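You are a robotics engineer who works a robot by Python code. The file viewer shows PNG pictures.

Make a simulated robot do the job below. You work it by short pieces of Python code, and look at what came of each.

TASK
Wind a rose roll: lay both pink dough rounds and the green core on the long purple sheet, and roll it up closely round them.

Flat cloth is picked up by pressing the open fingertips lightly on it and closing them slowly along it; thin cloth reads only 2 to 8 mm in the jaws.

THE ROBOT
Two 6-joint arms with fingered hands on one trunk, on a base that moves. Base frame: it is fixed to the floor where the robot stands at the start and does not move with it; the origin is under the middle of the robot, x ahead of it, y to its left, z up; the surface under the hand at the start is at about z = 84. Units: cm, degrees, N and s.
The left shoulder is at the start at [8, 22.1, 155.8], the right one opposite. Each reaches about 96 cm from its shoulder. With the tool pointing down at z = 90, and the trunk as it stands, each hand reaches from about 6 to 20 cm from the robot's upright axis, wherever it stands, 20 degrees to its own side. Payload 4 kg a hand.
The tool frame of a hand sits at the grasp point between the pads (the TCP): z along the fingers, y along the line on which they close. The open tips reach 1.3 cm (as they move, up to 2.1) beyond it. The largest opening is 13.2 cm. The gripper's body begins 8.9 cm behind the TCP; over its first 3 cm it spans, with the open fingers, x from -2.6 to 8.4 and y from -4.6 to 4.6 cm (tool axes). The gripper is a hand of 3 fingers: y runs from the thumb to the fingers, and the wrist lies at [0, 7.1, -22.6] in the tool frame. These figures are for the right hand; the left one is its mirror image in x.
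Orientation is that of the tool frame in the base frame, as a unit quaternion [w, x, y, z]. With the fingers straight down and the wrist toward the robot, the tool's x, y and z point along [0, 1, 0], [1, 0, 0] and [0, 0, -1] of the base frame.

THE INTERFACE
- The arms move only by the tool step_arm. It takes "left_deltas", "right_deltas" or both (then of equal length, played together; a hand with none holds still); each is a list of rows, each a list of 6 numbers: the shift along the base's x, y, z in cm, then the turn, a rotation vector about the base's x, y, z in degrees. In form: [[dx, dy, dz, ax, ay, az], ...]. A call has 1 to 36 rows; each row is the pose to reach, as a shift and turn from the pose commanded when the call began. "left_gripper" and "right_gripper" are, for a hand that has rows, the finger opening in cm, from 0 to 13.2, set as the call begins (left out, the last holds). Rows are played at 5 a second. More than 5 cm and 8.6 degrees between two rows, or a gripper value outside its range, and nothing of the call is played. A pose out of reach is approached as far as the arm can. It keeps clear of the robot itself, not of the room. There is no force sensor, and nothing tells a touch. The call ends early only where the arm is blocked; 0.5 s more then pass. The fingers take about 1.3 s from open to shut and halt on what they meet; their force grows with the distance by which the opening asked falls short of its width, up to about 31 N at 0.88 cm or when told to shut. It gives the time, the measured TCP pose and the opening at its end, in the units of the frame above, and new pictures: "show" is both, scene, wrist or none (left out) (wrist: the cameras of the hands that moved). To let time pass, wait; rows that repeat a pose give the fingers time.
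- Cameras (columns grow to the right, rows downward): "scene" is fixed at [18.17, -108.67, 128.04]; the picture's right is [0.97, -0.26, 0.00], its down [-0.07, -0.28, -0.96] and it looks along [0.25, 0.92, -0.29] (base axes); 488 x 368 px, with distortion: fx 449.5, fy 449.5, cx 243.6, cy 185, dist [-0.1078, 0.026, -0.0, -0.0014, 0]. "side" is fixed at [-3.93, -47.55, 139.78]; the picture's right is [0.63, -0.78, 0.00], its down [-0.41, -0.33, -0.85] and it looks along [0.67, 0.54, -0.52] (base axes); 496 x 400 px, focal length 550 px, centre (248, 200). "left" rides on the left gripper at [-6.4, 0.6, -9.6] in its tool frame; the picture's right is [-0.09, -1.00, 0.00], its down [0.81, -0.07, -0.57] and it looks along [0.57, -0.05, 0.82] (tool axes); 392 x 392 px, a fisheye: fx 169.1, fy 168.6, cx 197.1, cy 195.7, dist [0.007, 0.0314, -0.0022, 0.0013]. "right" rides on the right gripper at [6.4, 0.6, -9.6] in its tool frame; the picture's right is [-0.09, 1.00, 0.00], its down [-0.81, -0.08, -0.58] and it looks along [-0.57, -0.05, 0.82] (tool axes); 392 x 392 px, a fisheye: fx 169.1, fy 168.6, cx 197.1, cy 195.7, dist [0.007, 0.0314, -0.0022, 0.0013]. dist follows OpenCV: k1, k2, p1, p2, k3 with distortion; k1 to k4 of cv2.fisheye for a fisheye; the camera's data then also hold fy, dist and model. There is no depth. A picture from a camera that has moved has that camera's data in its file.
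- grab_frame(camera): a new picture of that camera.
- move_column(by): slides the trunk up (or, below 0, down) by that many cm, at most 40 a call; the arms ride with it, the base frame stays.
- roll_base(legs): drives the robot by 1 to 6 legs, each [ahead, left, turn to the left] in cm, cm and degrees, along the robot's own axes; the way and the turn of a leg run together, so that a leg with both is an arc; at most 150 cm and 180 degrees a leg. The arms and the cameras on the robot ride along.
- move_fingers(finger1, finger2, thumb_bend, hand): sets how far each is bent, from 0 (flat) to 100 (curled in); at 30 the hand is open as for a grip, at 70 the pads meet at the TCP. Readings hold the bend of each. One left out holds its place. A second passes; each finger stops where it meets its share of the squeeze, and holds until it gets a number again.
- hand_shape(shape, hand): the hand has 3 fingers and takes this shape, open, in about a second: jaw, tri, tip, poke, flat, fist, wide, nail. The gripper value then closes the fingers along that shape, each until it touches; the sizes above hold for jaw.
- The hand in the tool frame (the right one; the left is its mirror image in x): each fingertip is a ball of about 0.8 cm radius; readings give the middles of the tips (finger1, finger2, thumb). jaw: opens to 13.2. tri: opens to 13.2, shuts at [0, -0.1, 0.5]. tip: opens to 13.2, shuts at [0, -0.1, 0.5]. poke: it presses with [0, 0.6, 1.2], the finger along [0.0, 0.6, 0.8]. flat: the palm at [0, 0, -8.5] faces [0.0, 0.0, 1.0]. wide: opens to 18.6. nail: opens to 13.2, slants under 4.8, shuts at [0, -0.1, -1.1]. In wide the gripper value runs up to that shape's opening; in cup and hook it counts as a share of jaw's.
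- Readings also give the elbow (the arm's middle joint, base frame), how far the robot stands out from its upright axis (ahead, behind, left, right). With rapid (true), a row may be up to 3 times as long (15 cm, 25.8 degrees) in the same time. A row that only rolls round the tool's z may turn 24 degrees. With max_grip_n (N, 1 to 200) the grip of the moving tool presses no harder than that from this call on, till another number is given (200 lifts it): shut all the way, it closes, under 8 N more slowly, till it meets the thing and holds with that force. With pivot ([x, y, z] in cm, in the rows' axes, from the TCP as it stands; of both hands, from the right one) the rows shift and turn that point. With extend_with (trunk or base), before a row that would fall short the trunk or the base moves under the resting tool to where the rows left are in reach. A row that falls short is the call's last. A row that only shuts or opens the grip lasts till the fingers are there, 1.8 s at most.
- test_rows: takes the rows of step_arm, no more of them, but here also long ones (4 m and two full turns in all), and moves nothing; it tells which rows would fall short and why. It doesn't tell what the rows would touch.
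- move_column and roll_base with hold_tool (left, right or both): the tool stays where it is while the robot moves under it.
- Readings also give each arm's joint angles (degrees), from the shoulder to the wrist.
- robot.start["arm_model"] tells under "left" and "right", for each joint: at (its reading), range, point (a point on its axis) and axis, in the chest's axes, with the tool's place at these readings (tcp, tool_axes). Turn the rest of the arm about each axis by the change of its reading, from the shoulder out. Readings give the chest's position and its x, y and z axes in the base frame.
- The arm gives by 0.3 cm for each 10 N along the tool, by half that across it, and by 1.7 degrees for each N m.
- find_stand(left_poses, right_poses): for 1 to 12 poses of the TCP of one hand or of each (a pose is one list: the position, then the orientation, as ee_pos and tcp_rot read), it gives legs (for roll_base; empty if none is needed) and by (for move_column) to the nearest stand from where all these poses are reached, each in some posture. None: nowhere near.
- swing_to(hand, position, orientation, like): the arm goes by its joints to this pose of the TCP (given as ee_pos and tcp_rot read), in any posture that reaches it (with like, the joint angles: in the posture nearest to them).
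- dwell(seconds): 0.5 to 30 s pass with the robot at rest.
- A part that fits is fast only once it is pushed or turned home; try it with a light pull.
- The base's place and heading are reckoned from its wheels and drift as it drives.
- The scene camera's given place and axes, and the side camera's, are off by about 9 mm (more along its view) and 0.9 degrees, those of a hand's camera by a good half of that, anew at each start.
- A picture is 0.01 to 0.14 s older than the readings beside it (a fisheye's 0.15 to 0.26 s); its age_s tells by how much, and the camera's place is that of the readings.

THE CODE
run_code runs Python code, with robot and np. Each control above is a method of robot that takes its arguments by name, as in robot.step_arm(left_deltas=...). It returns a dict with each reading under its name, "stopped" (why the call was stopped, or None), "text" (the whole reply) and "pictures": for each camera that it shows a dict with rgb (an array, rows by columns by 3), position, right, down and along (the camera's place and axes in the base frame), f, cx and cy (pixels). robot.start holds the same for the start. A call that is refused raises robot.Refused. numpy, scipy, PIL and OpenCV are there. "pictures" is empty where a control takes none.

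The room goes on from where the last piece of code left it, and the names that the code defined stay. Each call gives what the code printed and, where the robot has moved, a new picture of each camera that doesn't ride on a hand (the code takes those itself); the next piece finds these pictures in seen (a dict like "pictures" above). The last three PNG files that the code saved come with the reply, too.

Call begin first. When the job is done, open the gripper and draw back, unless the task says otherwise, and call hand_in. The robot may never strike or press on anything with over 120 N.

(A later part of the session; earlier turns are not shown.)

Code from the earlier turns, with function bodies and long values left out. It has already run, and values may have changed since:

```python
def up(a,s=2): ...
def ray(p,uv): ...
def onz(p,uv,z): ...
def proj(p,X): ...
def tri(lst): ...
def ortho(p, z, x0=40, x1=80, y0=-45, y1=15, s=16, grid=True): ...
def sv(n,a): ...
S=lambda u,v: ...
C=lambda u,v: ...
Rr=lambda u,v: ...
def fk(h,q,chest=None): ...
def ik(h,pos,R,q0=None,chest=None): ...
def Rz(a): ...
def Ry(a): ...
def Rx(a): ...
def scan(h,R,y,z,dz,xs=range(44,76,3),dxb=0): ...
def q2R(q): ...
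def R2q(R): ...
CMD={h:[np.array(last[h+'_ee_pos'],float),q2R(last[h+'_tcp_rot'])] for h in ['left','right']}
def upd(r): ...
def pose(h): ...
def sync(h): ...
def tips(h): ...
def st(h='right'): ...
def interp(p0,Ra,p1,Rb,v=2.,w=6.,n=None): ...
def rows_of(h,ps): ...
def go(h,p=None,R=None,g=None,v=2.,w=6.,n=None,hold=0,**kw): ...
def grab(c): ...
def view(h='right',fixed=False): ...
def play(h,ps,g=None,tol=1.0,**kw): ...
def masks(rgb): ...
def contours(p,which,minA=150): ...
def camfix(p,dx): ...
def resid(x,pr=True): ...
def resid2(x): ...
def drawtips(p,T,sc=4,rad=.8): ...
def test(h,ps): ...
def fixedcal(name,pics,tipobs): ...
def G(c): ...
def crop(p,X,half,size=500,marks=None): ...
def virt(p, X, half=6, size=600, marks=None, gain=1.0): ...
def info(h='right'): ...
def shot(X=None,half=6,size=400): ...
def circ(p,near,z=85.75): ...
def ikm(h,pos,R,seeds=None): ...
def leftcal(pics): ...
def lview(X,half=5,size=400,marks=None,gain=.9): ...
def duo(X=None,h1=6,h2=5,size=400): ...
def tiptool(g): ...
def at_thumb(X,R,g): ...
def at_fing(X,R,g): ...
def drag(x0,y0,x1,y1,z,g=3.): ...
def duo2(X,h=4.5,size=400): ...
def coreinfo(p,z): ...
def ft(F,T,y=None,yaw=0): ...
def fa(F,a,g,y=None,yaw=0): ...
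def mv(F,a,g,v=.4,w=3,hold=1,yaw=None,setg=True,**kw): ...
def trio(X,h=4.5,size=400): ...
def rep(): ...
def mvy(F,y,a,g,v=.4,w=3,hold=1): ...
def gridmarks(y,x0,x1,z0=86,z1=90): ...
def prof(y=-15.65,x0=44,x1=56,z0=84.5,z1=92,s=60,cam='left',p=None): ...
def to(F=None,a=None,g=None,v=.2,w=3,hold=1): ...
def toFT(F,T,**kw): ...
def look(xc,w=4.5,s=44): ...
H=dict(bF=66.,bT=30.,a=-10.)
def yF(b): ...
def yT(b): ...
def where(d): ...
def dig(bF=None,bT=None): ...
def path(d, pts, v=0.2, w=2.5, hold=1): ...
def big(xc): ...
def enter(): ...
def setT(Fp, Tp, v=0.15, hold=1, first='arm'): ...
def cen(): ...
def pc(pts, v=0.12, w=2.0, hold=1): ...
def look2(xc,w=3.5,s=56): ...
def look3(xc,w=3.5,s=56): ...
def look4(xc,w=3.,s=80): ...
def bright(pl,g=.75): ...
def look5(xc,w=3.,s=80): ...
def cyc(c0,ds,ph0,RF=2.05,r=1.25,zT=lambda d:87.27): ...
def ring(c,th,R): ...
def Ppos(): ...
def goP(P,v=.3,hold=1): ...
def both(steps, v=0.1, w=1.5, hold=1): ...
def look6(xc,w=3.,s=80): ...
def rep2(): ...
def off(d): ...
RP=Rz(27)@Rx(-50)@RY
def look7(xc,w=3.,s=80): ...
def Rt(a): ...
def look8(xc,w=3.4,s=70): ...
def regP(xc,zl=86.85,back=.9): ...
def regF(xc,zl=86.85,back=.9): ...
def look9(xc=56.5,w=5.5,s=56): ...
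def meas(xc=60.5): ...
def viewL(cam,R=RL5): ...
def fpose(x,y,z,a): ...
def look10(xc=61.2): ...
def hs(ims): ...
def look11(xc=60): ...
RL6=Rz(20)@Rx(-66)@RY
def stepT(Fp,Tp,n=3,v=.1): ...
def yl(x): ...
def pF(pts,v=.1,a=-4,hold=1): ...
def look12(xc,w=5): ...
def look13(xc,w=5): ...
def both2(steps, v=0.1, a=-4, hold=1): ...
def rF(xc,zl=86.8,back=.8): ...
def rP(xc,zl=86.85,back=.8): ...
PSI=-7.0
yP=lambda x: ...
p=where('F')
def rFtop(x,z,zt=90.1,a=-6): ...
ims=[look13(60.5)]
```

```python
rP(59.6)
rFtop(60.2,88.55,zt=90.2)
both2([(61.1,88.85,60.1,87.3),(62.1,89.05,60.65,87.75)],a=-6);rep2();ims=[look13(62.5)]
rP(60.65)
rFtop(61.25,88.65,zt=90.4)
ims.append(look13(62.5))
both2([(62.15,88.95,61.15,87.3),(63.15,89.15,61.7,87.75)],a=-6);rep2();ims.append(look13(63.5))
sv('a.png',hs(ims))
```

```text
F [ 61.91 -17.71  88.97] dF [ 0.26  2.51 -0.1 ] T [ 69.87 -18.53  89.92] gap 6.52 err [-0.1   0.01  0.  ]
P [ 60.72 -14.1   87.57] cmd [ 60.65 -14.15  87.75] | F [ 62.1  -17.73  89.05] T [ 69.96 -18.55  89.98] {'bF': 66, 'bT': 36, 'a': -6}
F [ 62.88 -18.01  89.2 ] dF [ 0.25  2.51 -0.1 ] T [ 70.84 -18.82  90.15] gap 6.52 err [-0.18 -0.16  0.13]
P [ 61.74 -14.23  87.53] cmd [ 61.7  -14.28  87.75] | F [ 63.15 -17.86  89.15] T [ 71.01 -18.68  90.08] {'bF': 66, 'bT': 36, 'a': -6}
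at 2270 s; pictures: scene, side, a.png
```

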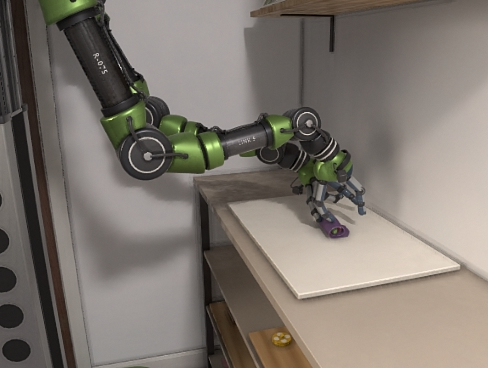

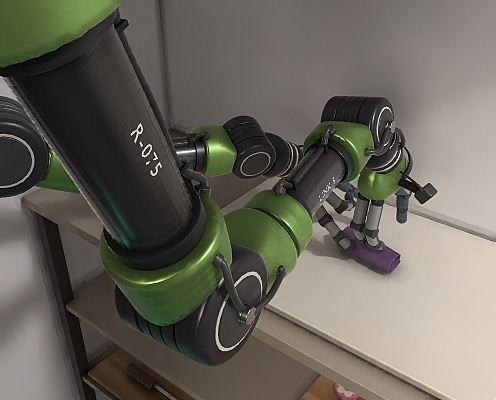

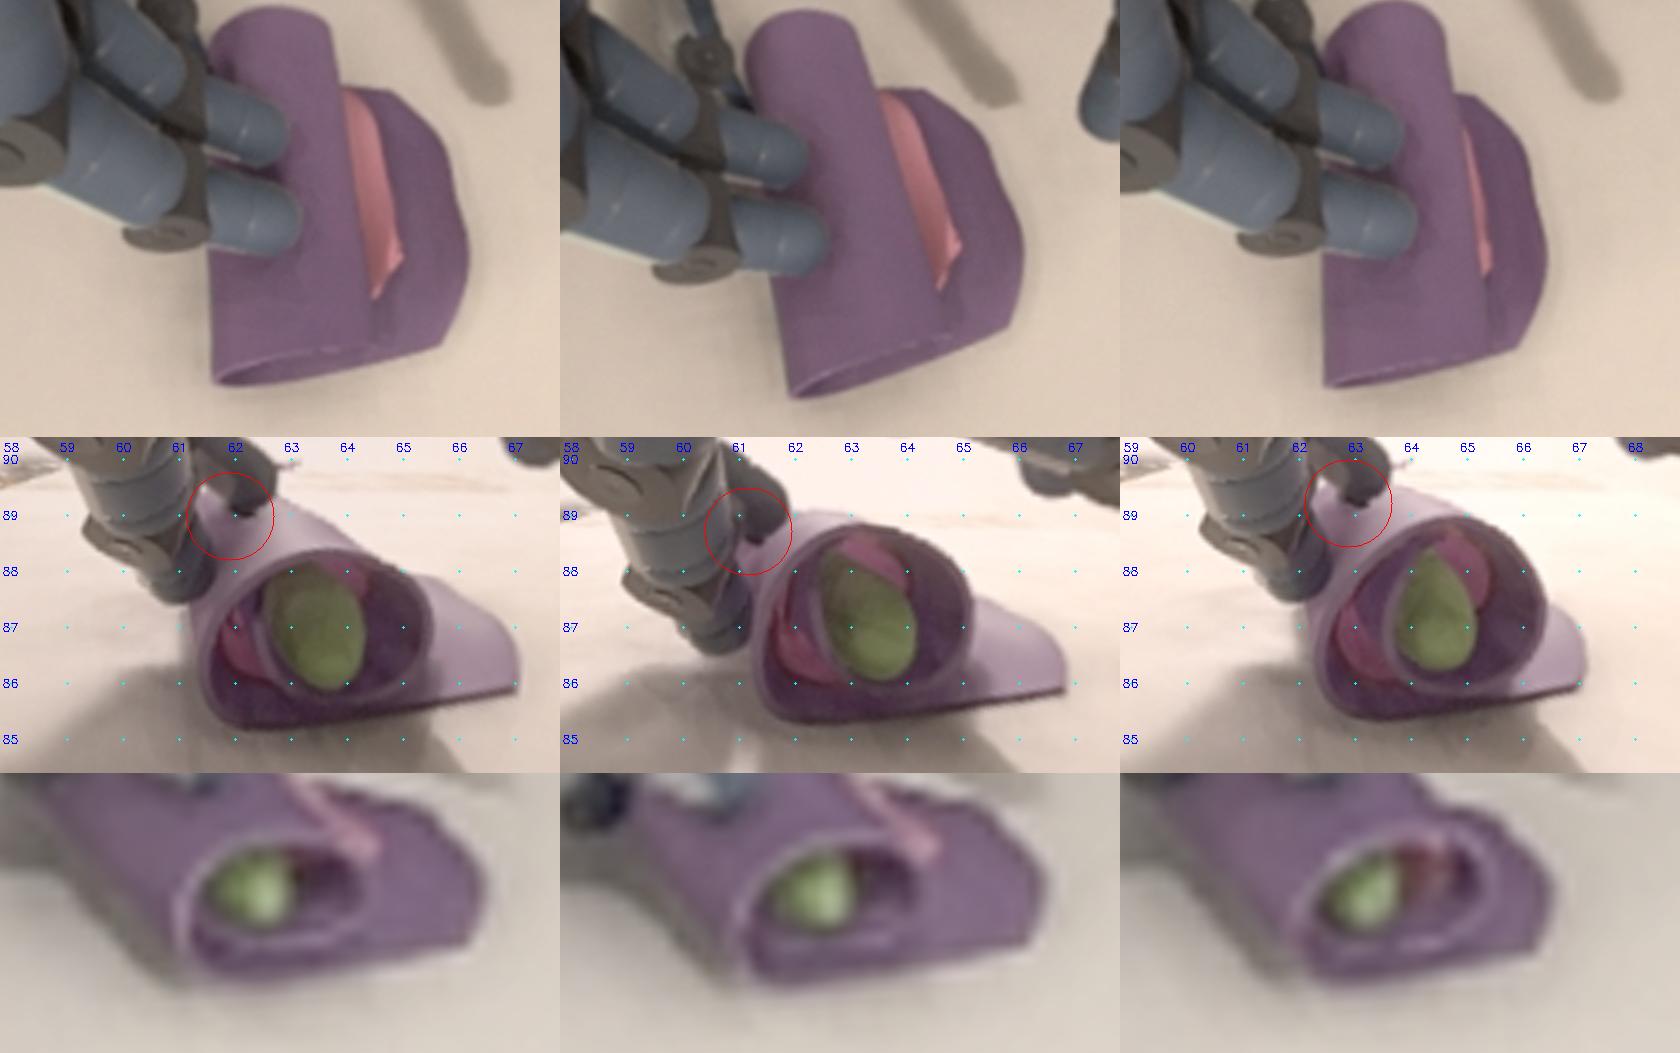

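```python
upd(robot.move_fingers(hand='left',thumb_bend=42))
rP(61.7)
rFtop(62.3,88.75,zt=90.5)
both2([(63.2,89.05,62.2,87.3),(64.2,89.2,62.75,87.75)],a=-6);rep2();ims=[look13(64.5)]
rP(62.75)
rFtop(63.35,88.75,zt=90.6)
ims.append(look13(64.5))
both2([(64.25,89.05,63.25,87.3),(65.25,89.2,63.8,87.75)],a=-6);rep2();ims.append(look13(65.5))
sv('a.png',hs(ims))
```

```text
F [ 63.91 -18.06  89.23] dF [ 0.26  2.51 -0.1 ] T [ 71.87 -18.89  90.18] gap 6.52 err [-0.2  -0.08  0.11]
P [ 62.6  -14.29  87.54] cmd [ 62.75 -14.41  87.75] | F [ 64.2  -17.98  89.2 ] T [ 72.06 -18.81  90.13] {'bF': 66, 'bT': 36, 'a': -6}
F [ 64.97 -18.18  89.16] dF [ 0.26  2.51 -0.1 ] T [ 72.93 -19.02  90.11] gap 6.52 err [-0.19 -0.08  0.04]
P [ 63.86 -14.4   87.61] cmd [ 63.8  -14.53  87.75] | F [ 65.25 -18.11  89.2 ] T [ 73.11 -18.94  90.13] {'bF': 66, 'bT': 36, 'a': -6}
at 2300 s; pictures: scene, side, a.png
```

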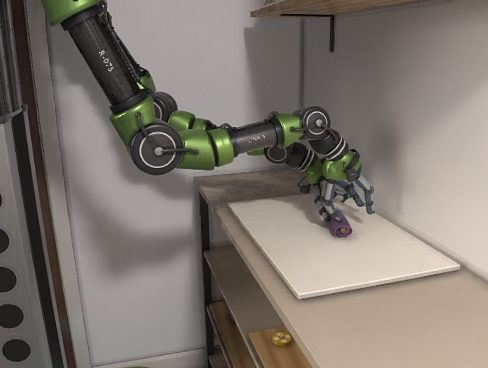

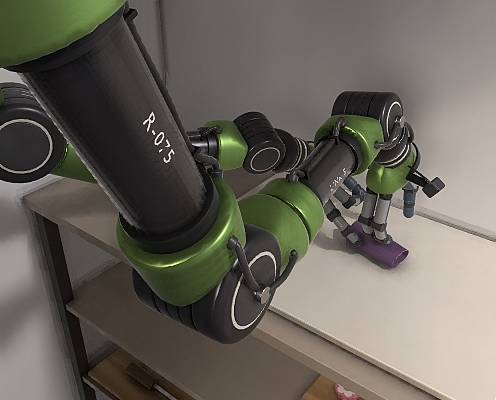

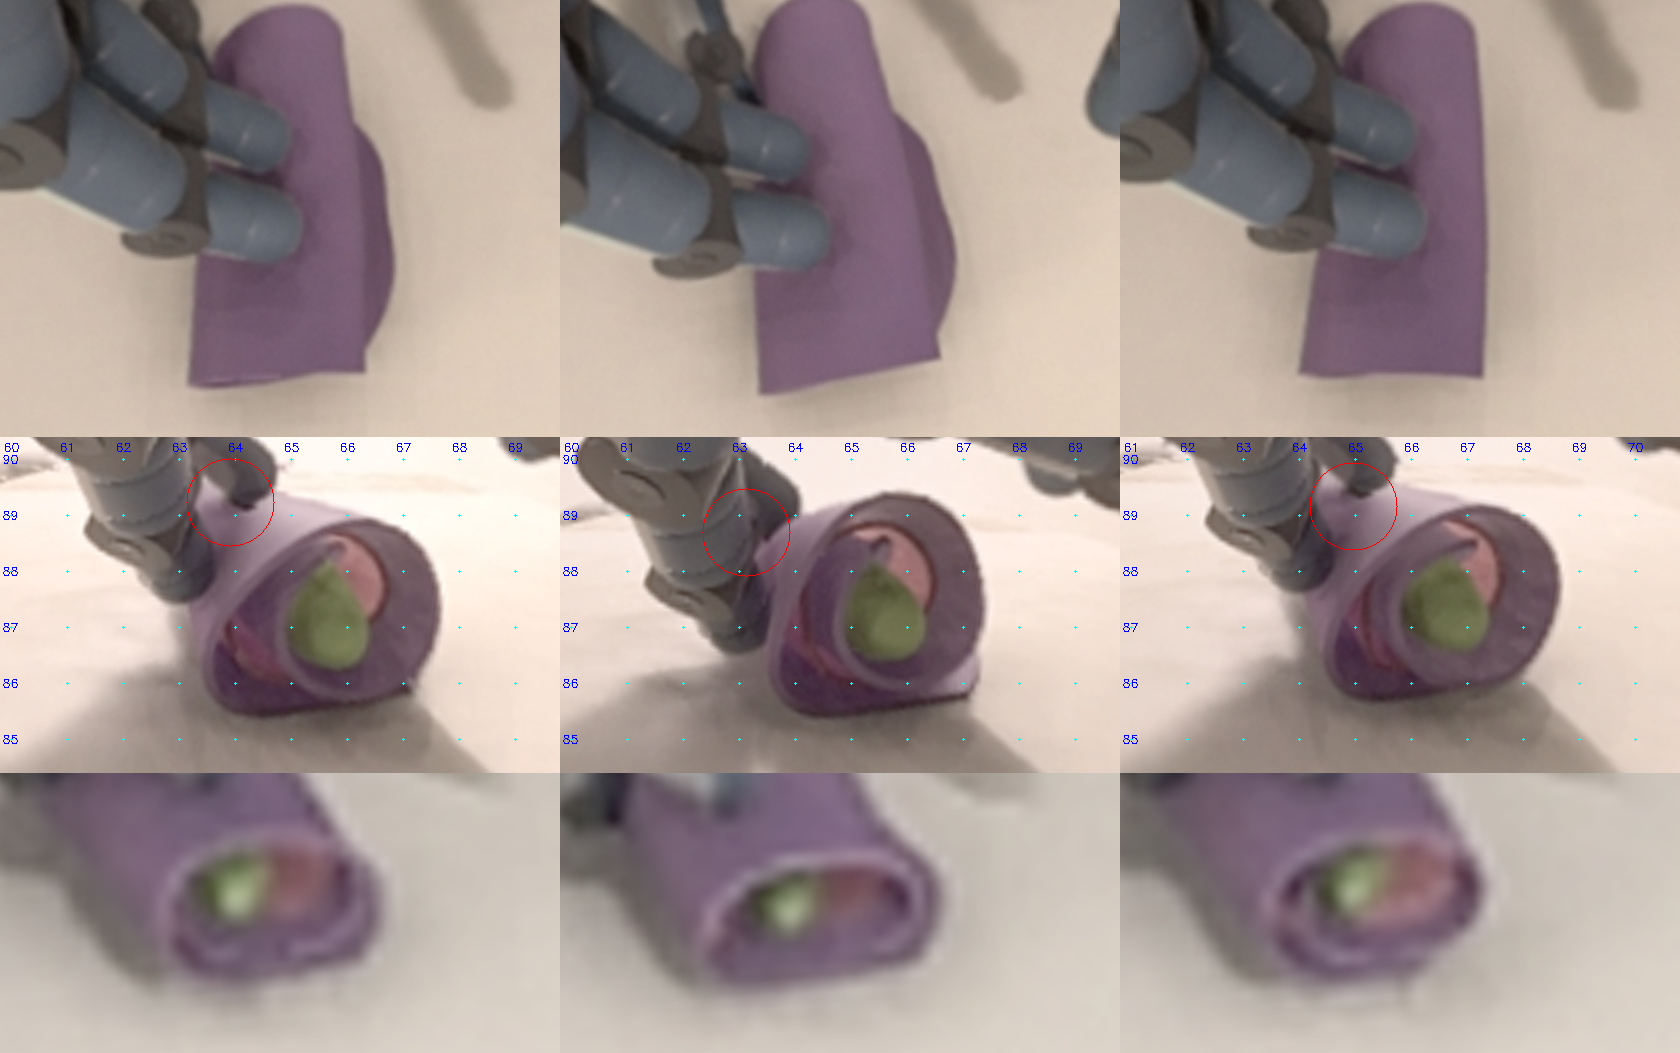

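```python
rP(63.8)
rFtop(64.35,88.8,zt=90.6)
both2([(65.25,89.1,64.3,87.3),(66.25,89.25,64.85,87.75)],a=-6);rep2();ims=[look13(66.5)]
rP(64.8,zl=87.0)
p=where('F');path('F',[(p[0]-.1,90.8,-6,p[1])],v=.15)
ims.append(look13(66.5))
sv('a.png',hs(ims))
```

```text
F [ 66.18 -18.22  89.43] dF [ 0.26  2.51 -0.1 ] T [ 74.14 -19.04  90.38] gap 6.54 err [0.02 0.01 0.26]
P [ 64.92 -14.6   87.5 ] cmd [ 64.85 -14.66  87.75] | F [ 66.25 -18.24  89.25] T [ 74.11 -19.06  90.18] {'bF': 66, 'bT': 36, 'a': -6}
at 2321 s; pictures: scene, side, a.png
```

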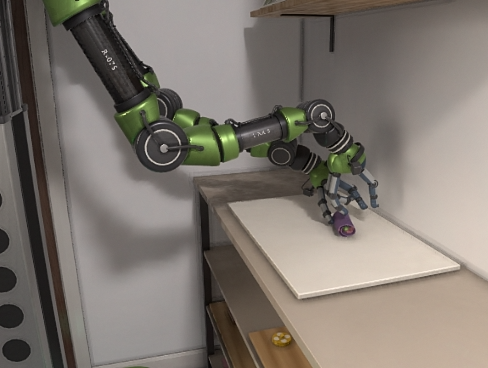

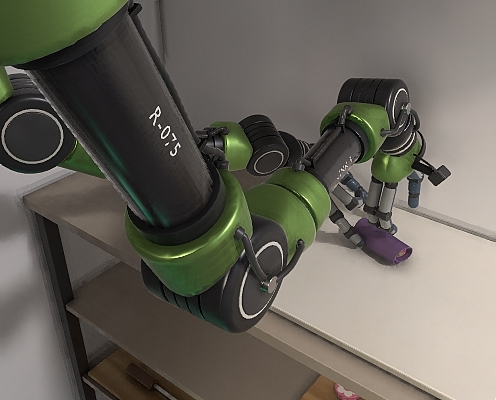

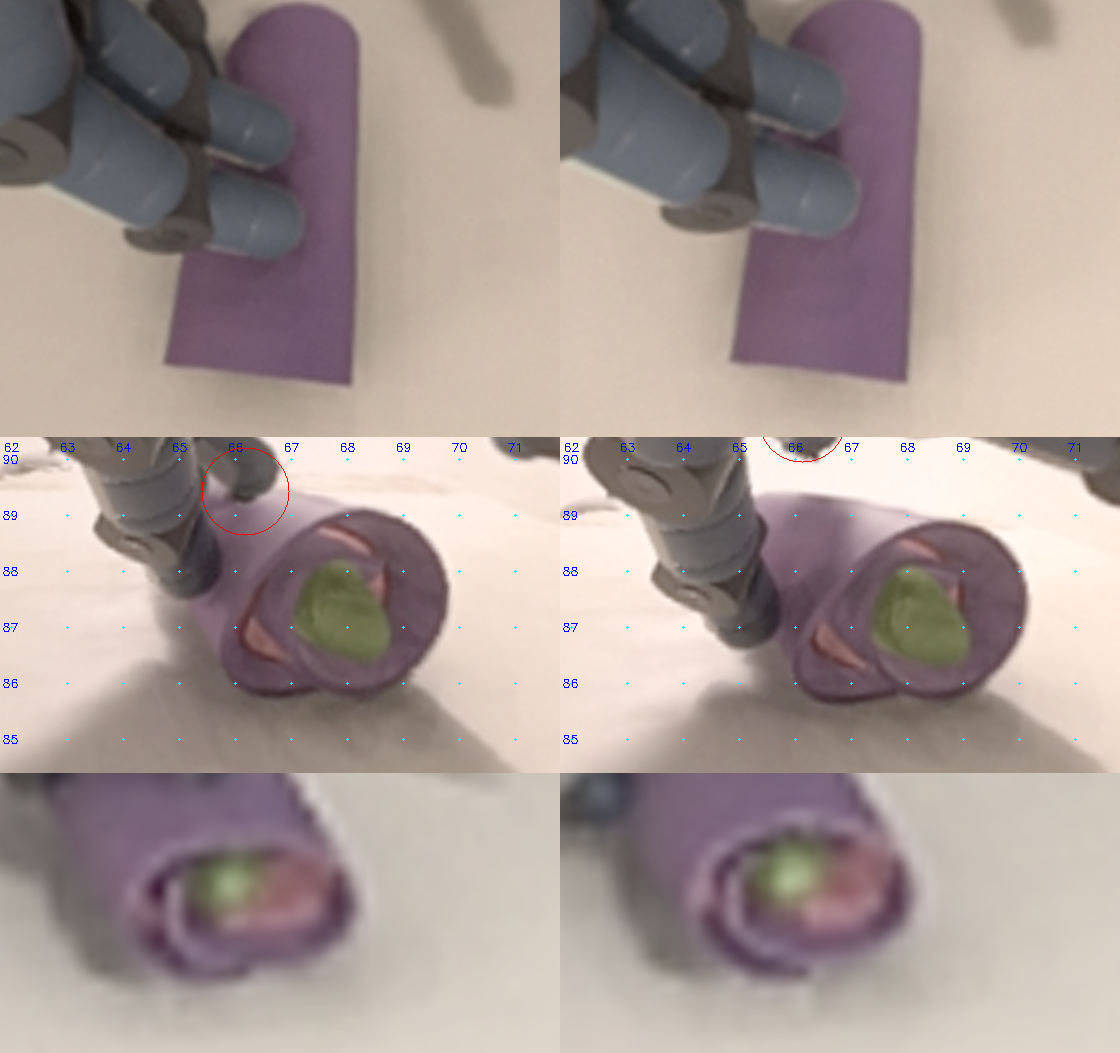

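```python
p=Ppos();goP((p[0]-.7,p[1],p[2]),v=.06,hold=3);ims=[look13(66.5)]
goP((p[0]-1.6,p[1],p[2]),v=.1,hold=3);robot.dwell(seconds=8);ims.append(look13(66.5))
sv('a.png',hs(ims))
```

```text
at 2336 s; pictures: scene, side, a.png
```

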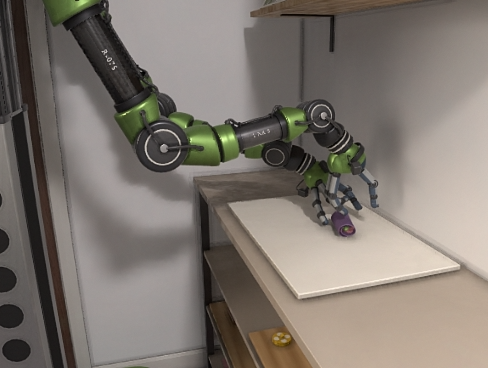

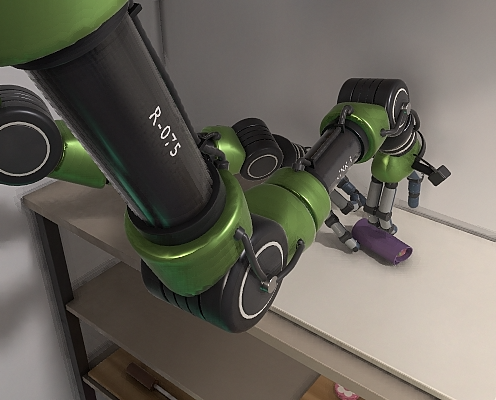

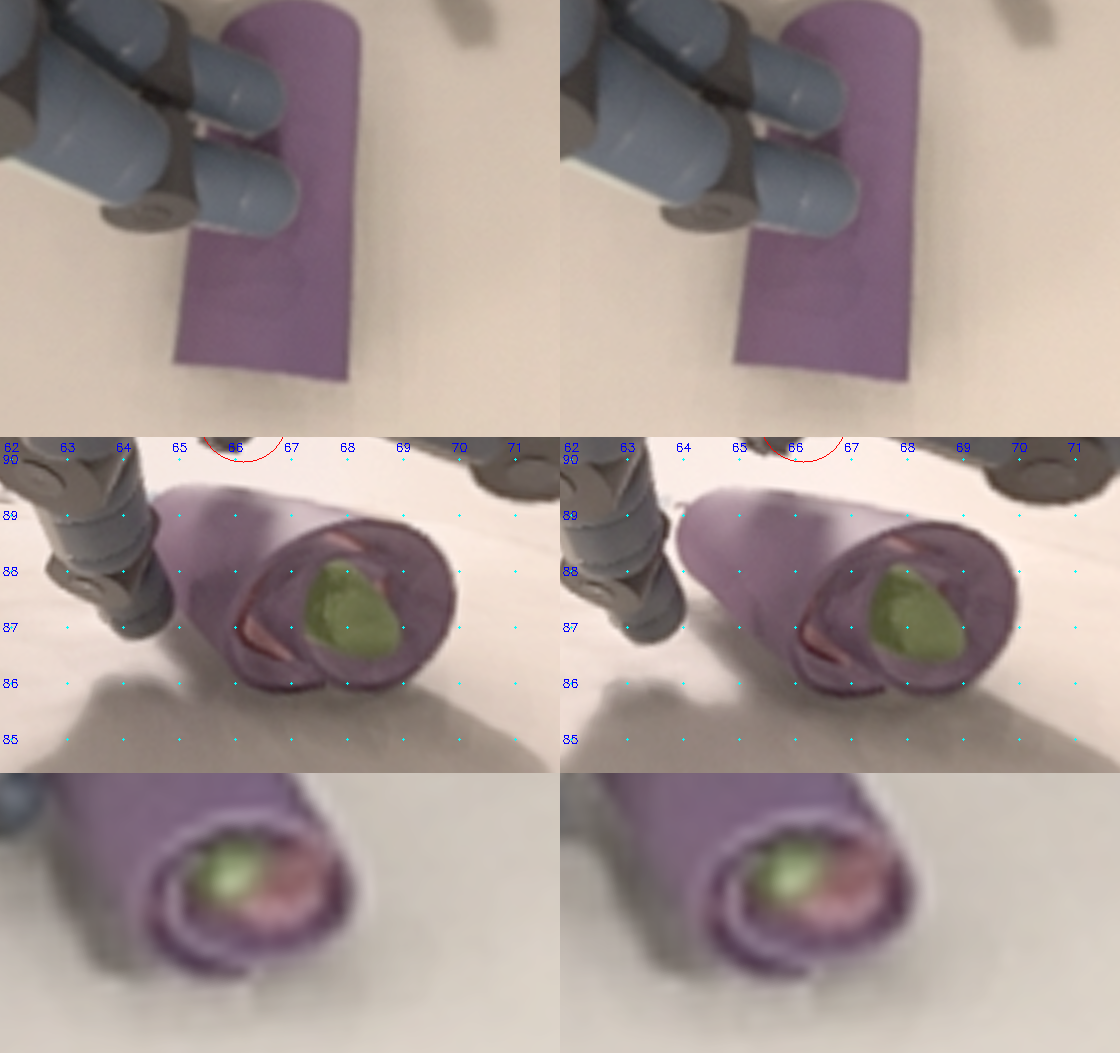

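```python
p=where('F');path('F',[(p[0]-1,93.5,-10,p[1])],v=.5,hold=0)
goP((62.8,-13,88),v=.4,hold=0)
goP((62.8,-7,90.5),v=.8,hold=0)
viewL((68.0,2.0,90.0),RL6)
print(tips('left').round(1))
dig(40,36)
go('right',(66,-15,94.5),Rt(-12),v=1.);H['a']=-12
robot.dwell(seconds=1)
pr=bright(G('right'))
sv('b.png',ortho(pr,87.1,61,73,-25,-9,s=50))
sv('a.png',np.vstack([prof(y=-14,x0=64,x1=72,z0=84.6,z1=90.2,s=95,p=bright(G('left'))),prof(y=-21.5,x0=62.5,x1=70.5,z0=85,z1=90.2,s=95,p=G('scene'))]))
```

```text
[[ 65.6 -10.9  90.5]
 [ 73.6  -6.   93.9]
 [ 77.9  -6.8  91.5]]
at 2347 s; pictures: scene, side, b.png, a.png
```

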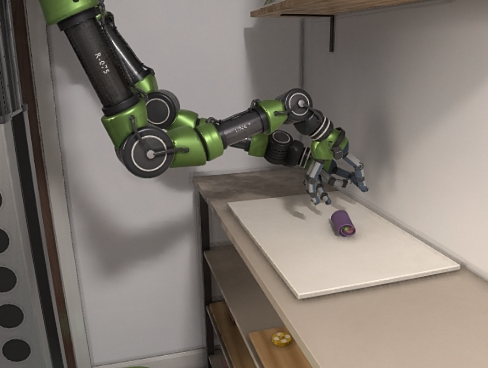

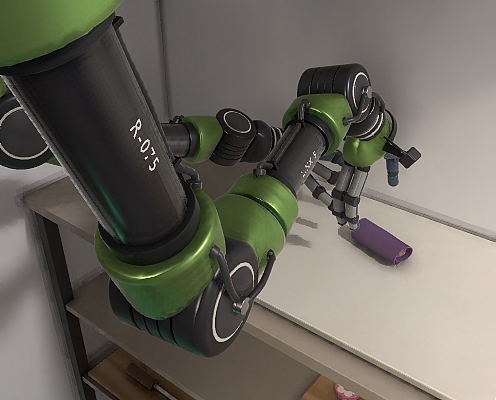

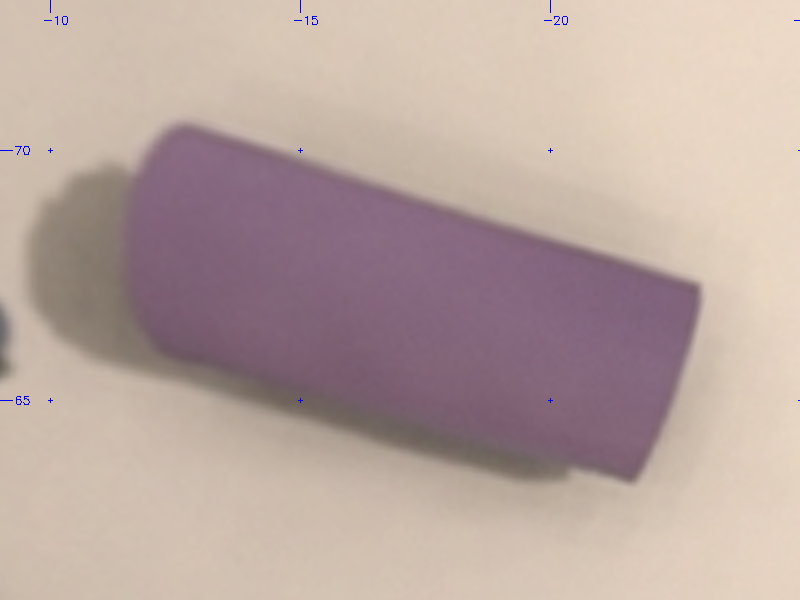

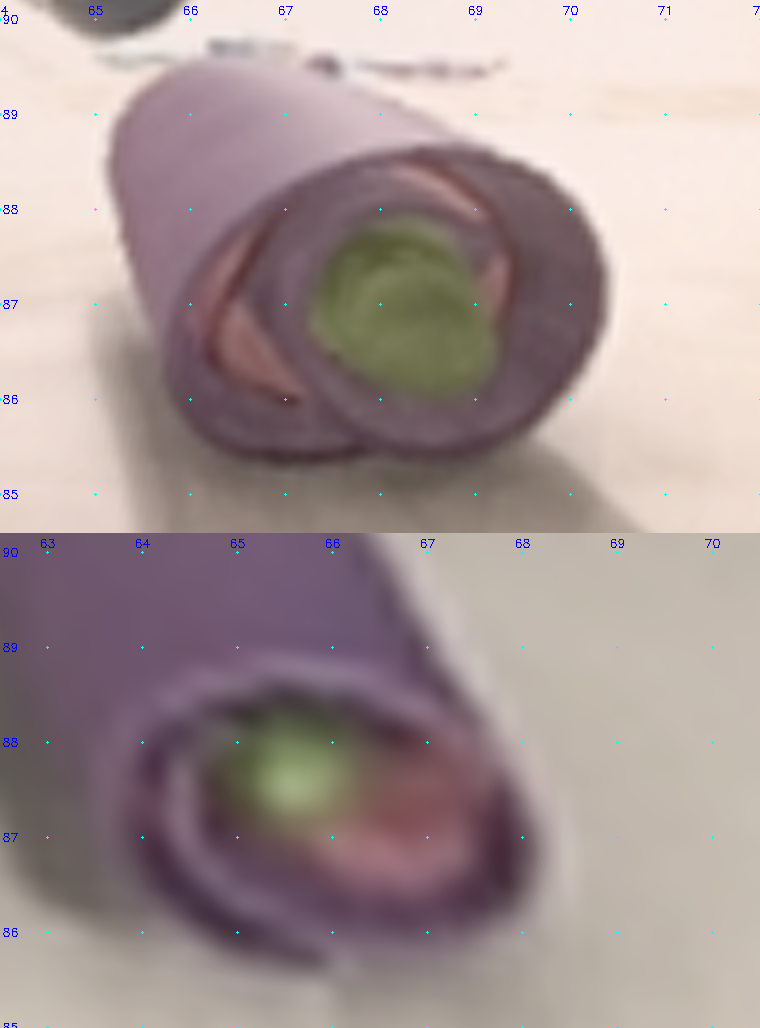

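```python
YAW=-7
go('right',(58,-17,101),Rt(-16),v=1.5,w=3)
p0=CMD['left'][0]
go('left',p0+np.array([-6,5,5]),RL6,v=1.5,w=3)
go('right',(46,-19,103),Rt(-22),v=2,w=3)
go('left',np.array([52,6,103.]),RP,v=2,w=3)
upd(robot.hand_shape(shape='jaw',hand='right'));upd(robot.hand_shape(shape='jaw',hand='left'))
go('right',g=13.2,n=1,hold=5);go('left',g=13.2,n=1,hold=5)
robot.dwell(seconds=20)
print(tips('right').round(1),tips('left').round(1))
pr=bright(G('right'))
sv('b.png',ortho(pr,87.1,61,73,-25,-9,s=40))
sv('a.png',np.hstack([virt(G('scene'),(66.5,-19,87.3),7,480,gain=1.5)['rgb'],virt(G('side'),(66.5,-18,87.3),8,480,gain=1.4)['rgb']]))
```

```text
[[ 39.3 -19.3 100. ]
 [ 39.6 -17.   99.9]
 [ 53.1 -19.9 105.6]] [[ 45.2   3.1 101.8]
 [ 46.    1.7 103.6]
 [ 58.8   9.3 102.8]]
at 2380 s; pictures: scene, side, b.png, a.png
```

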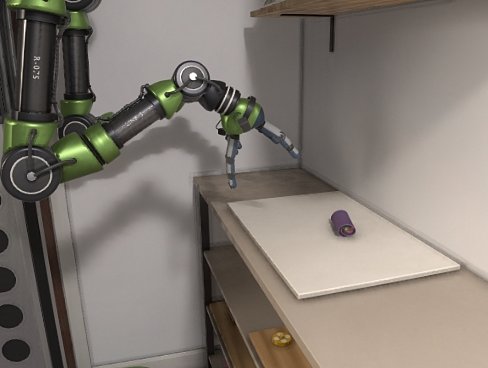

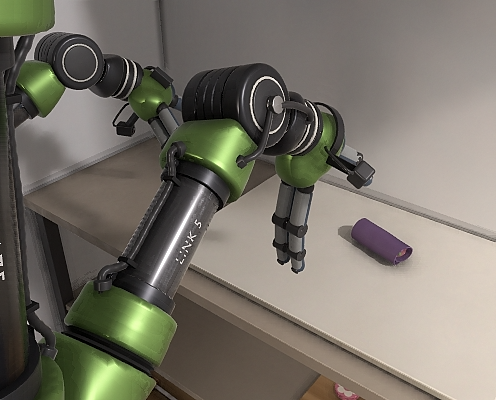

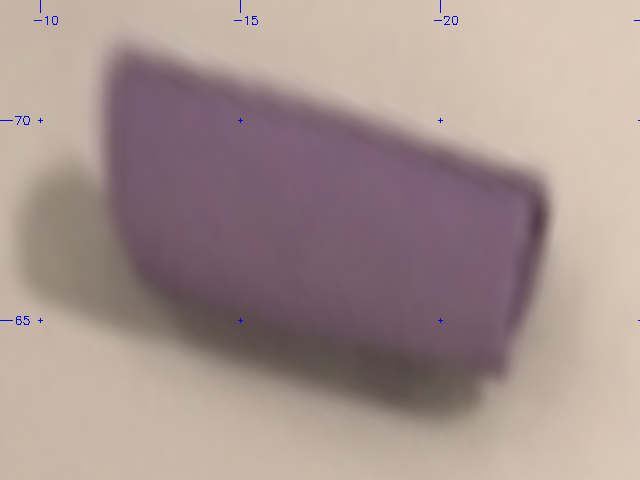

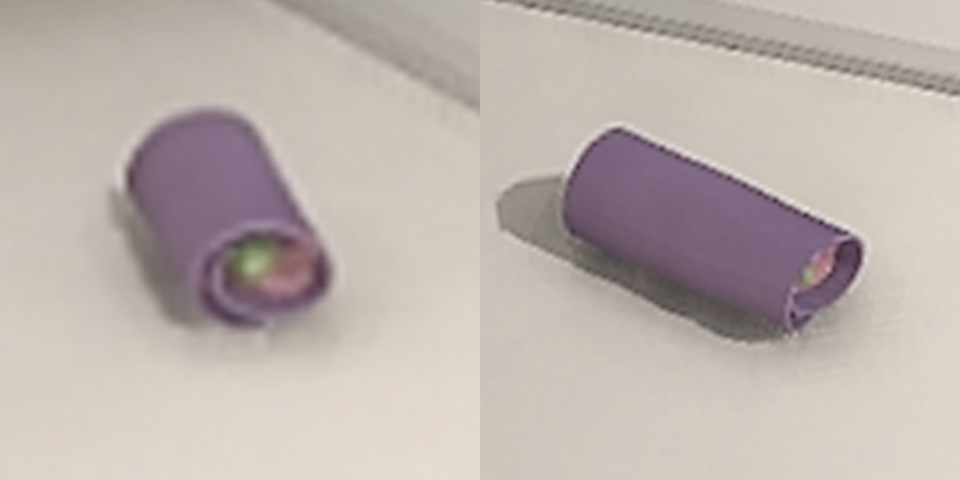

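Request:
hand_in()

```text
Handed in.
```

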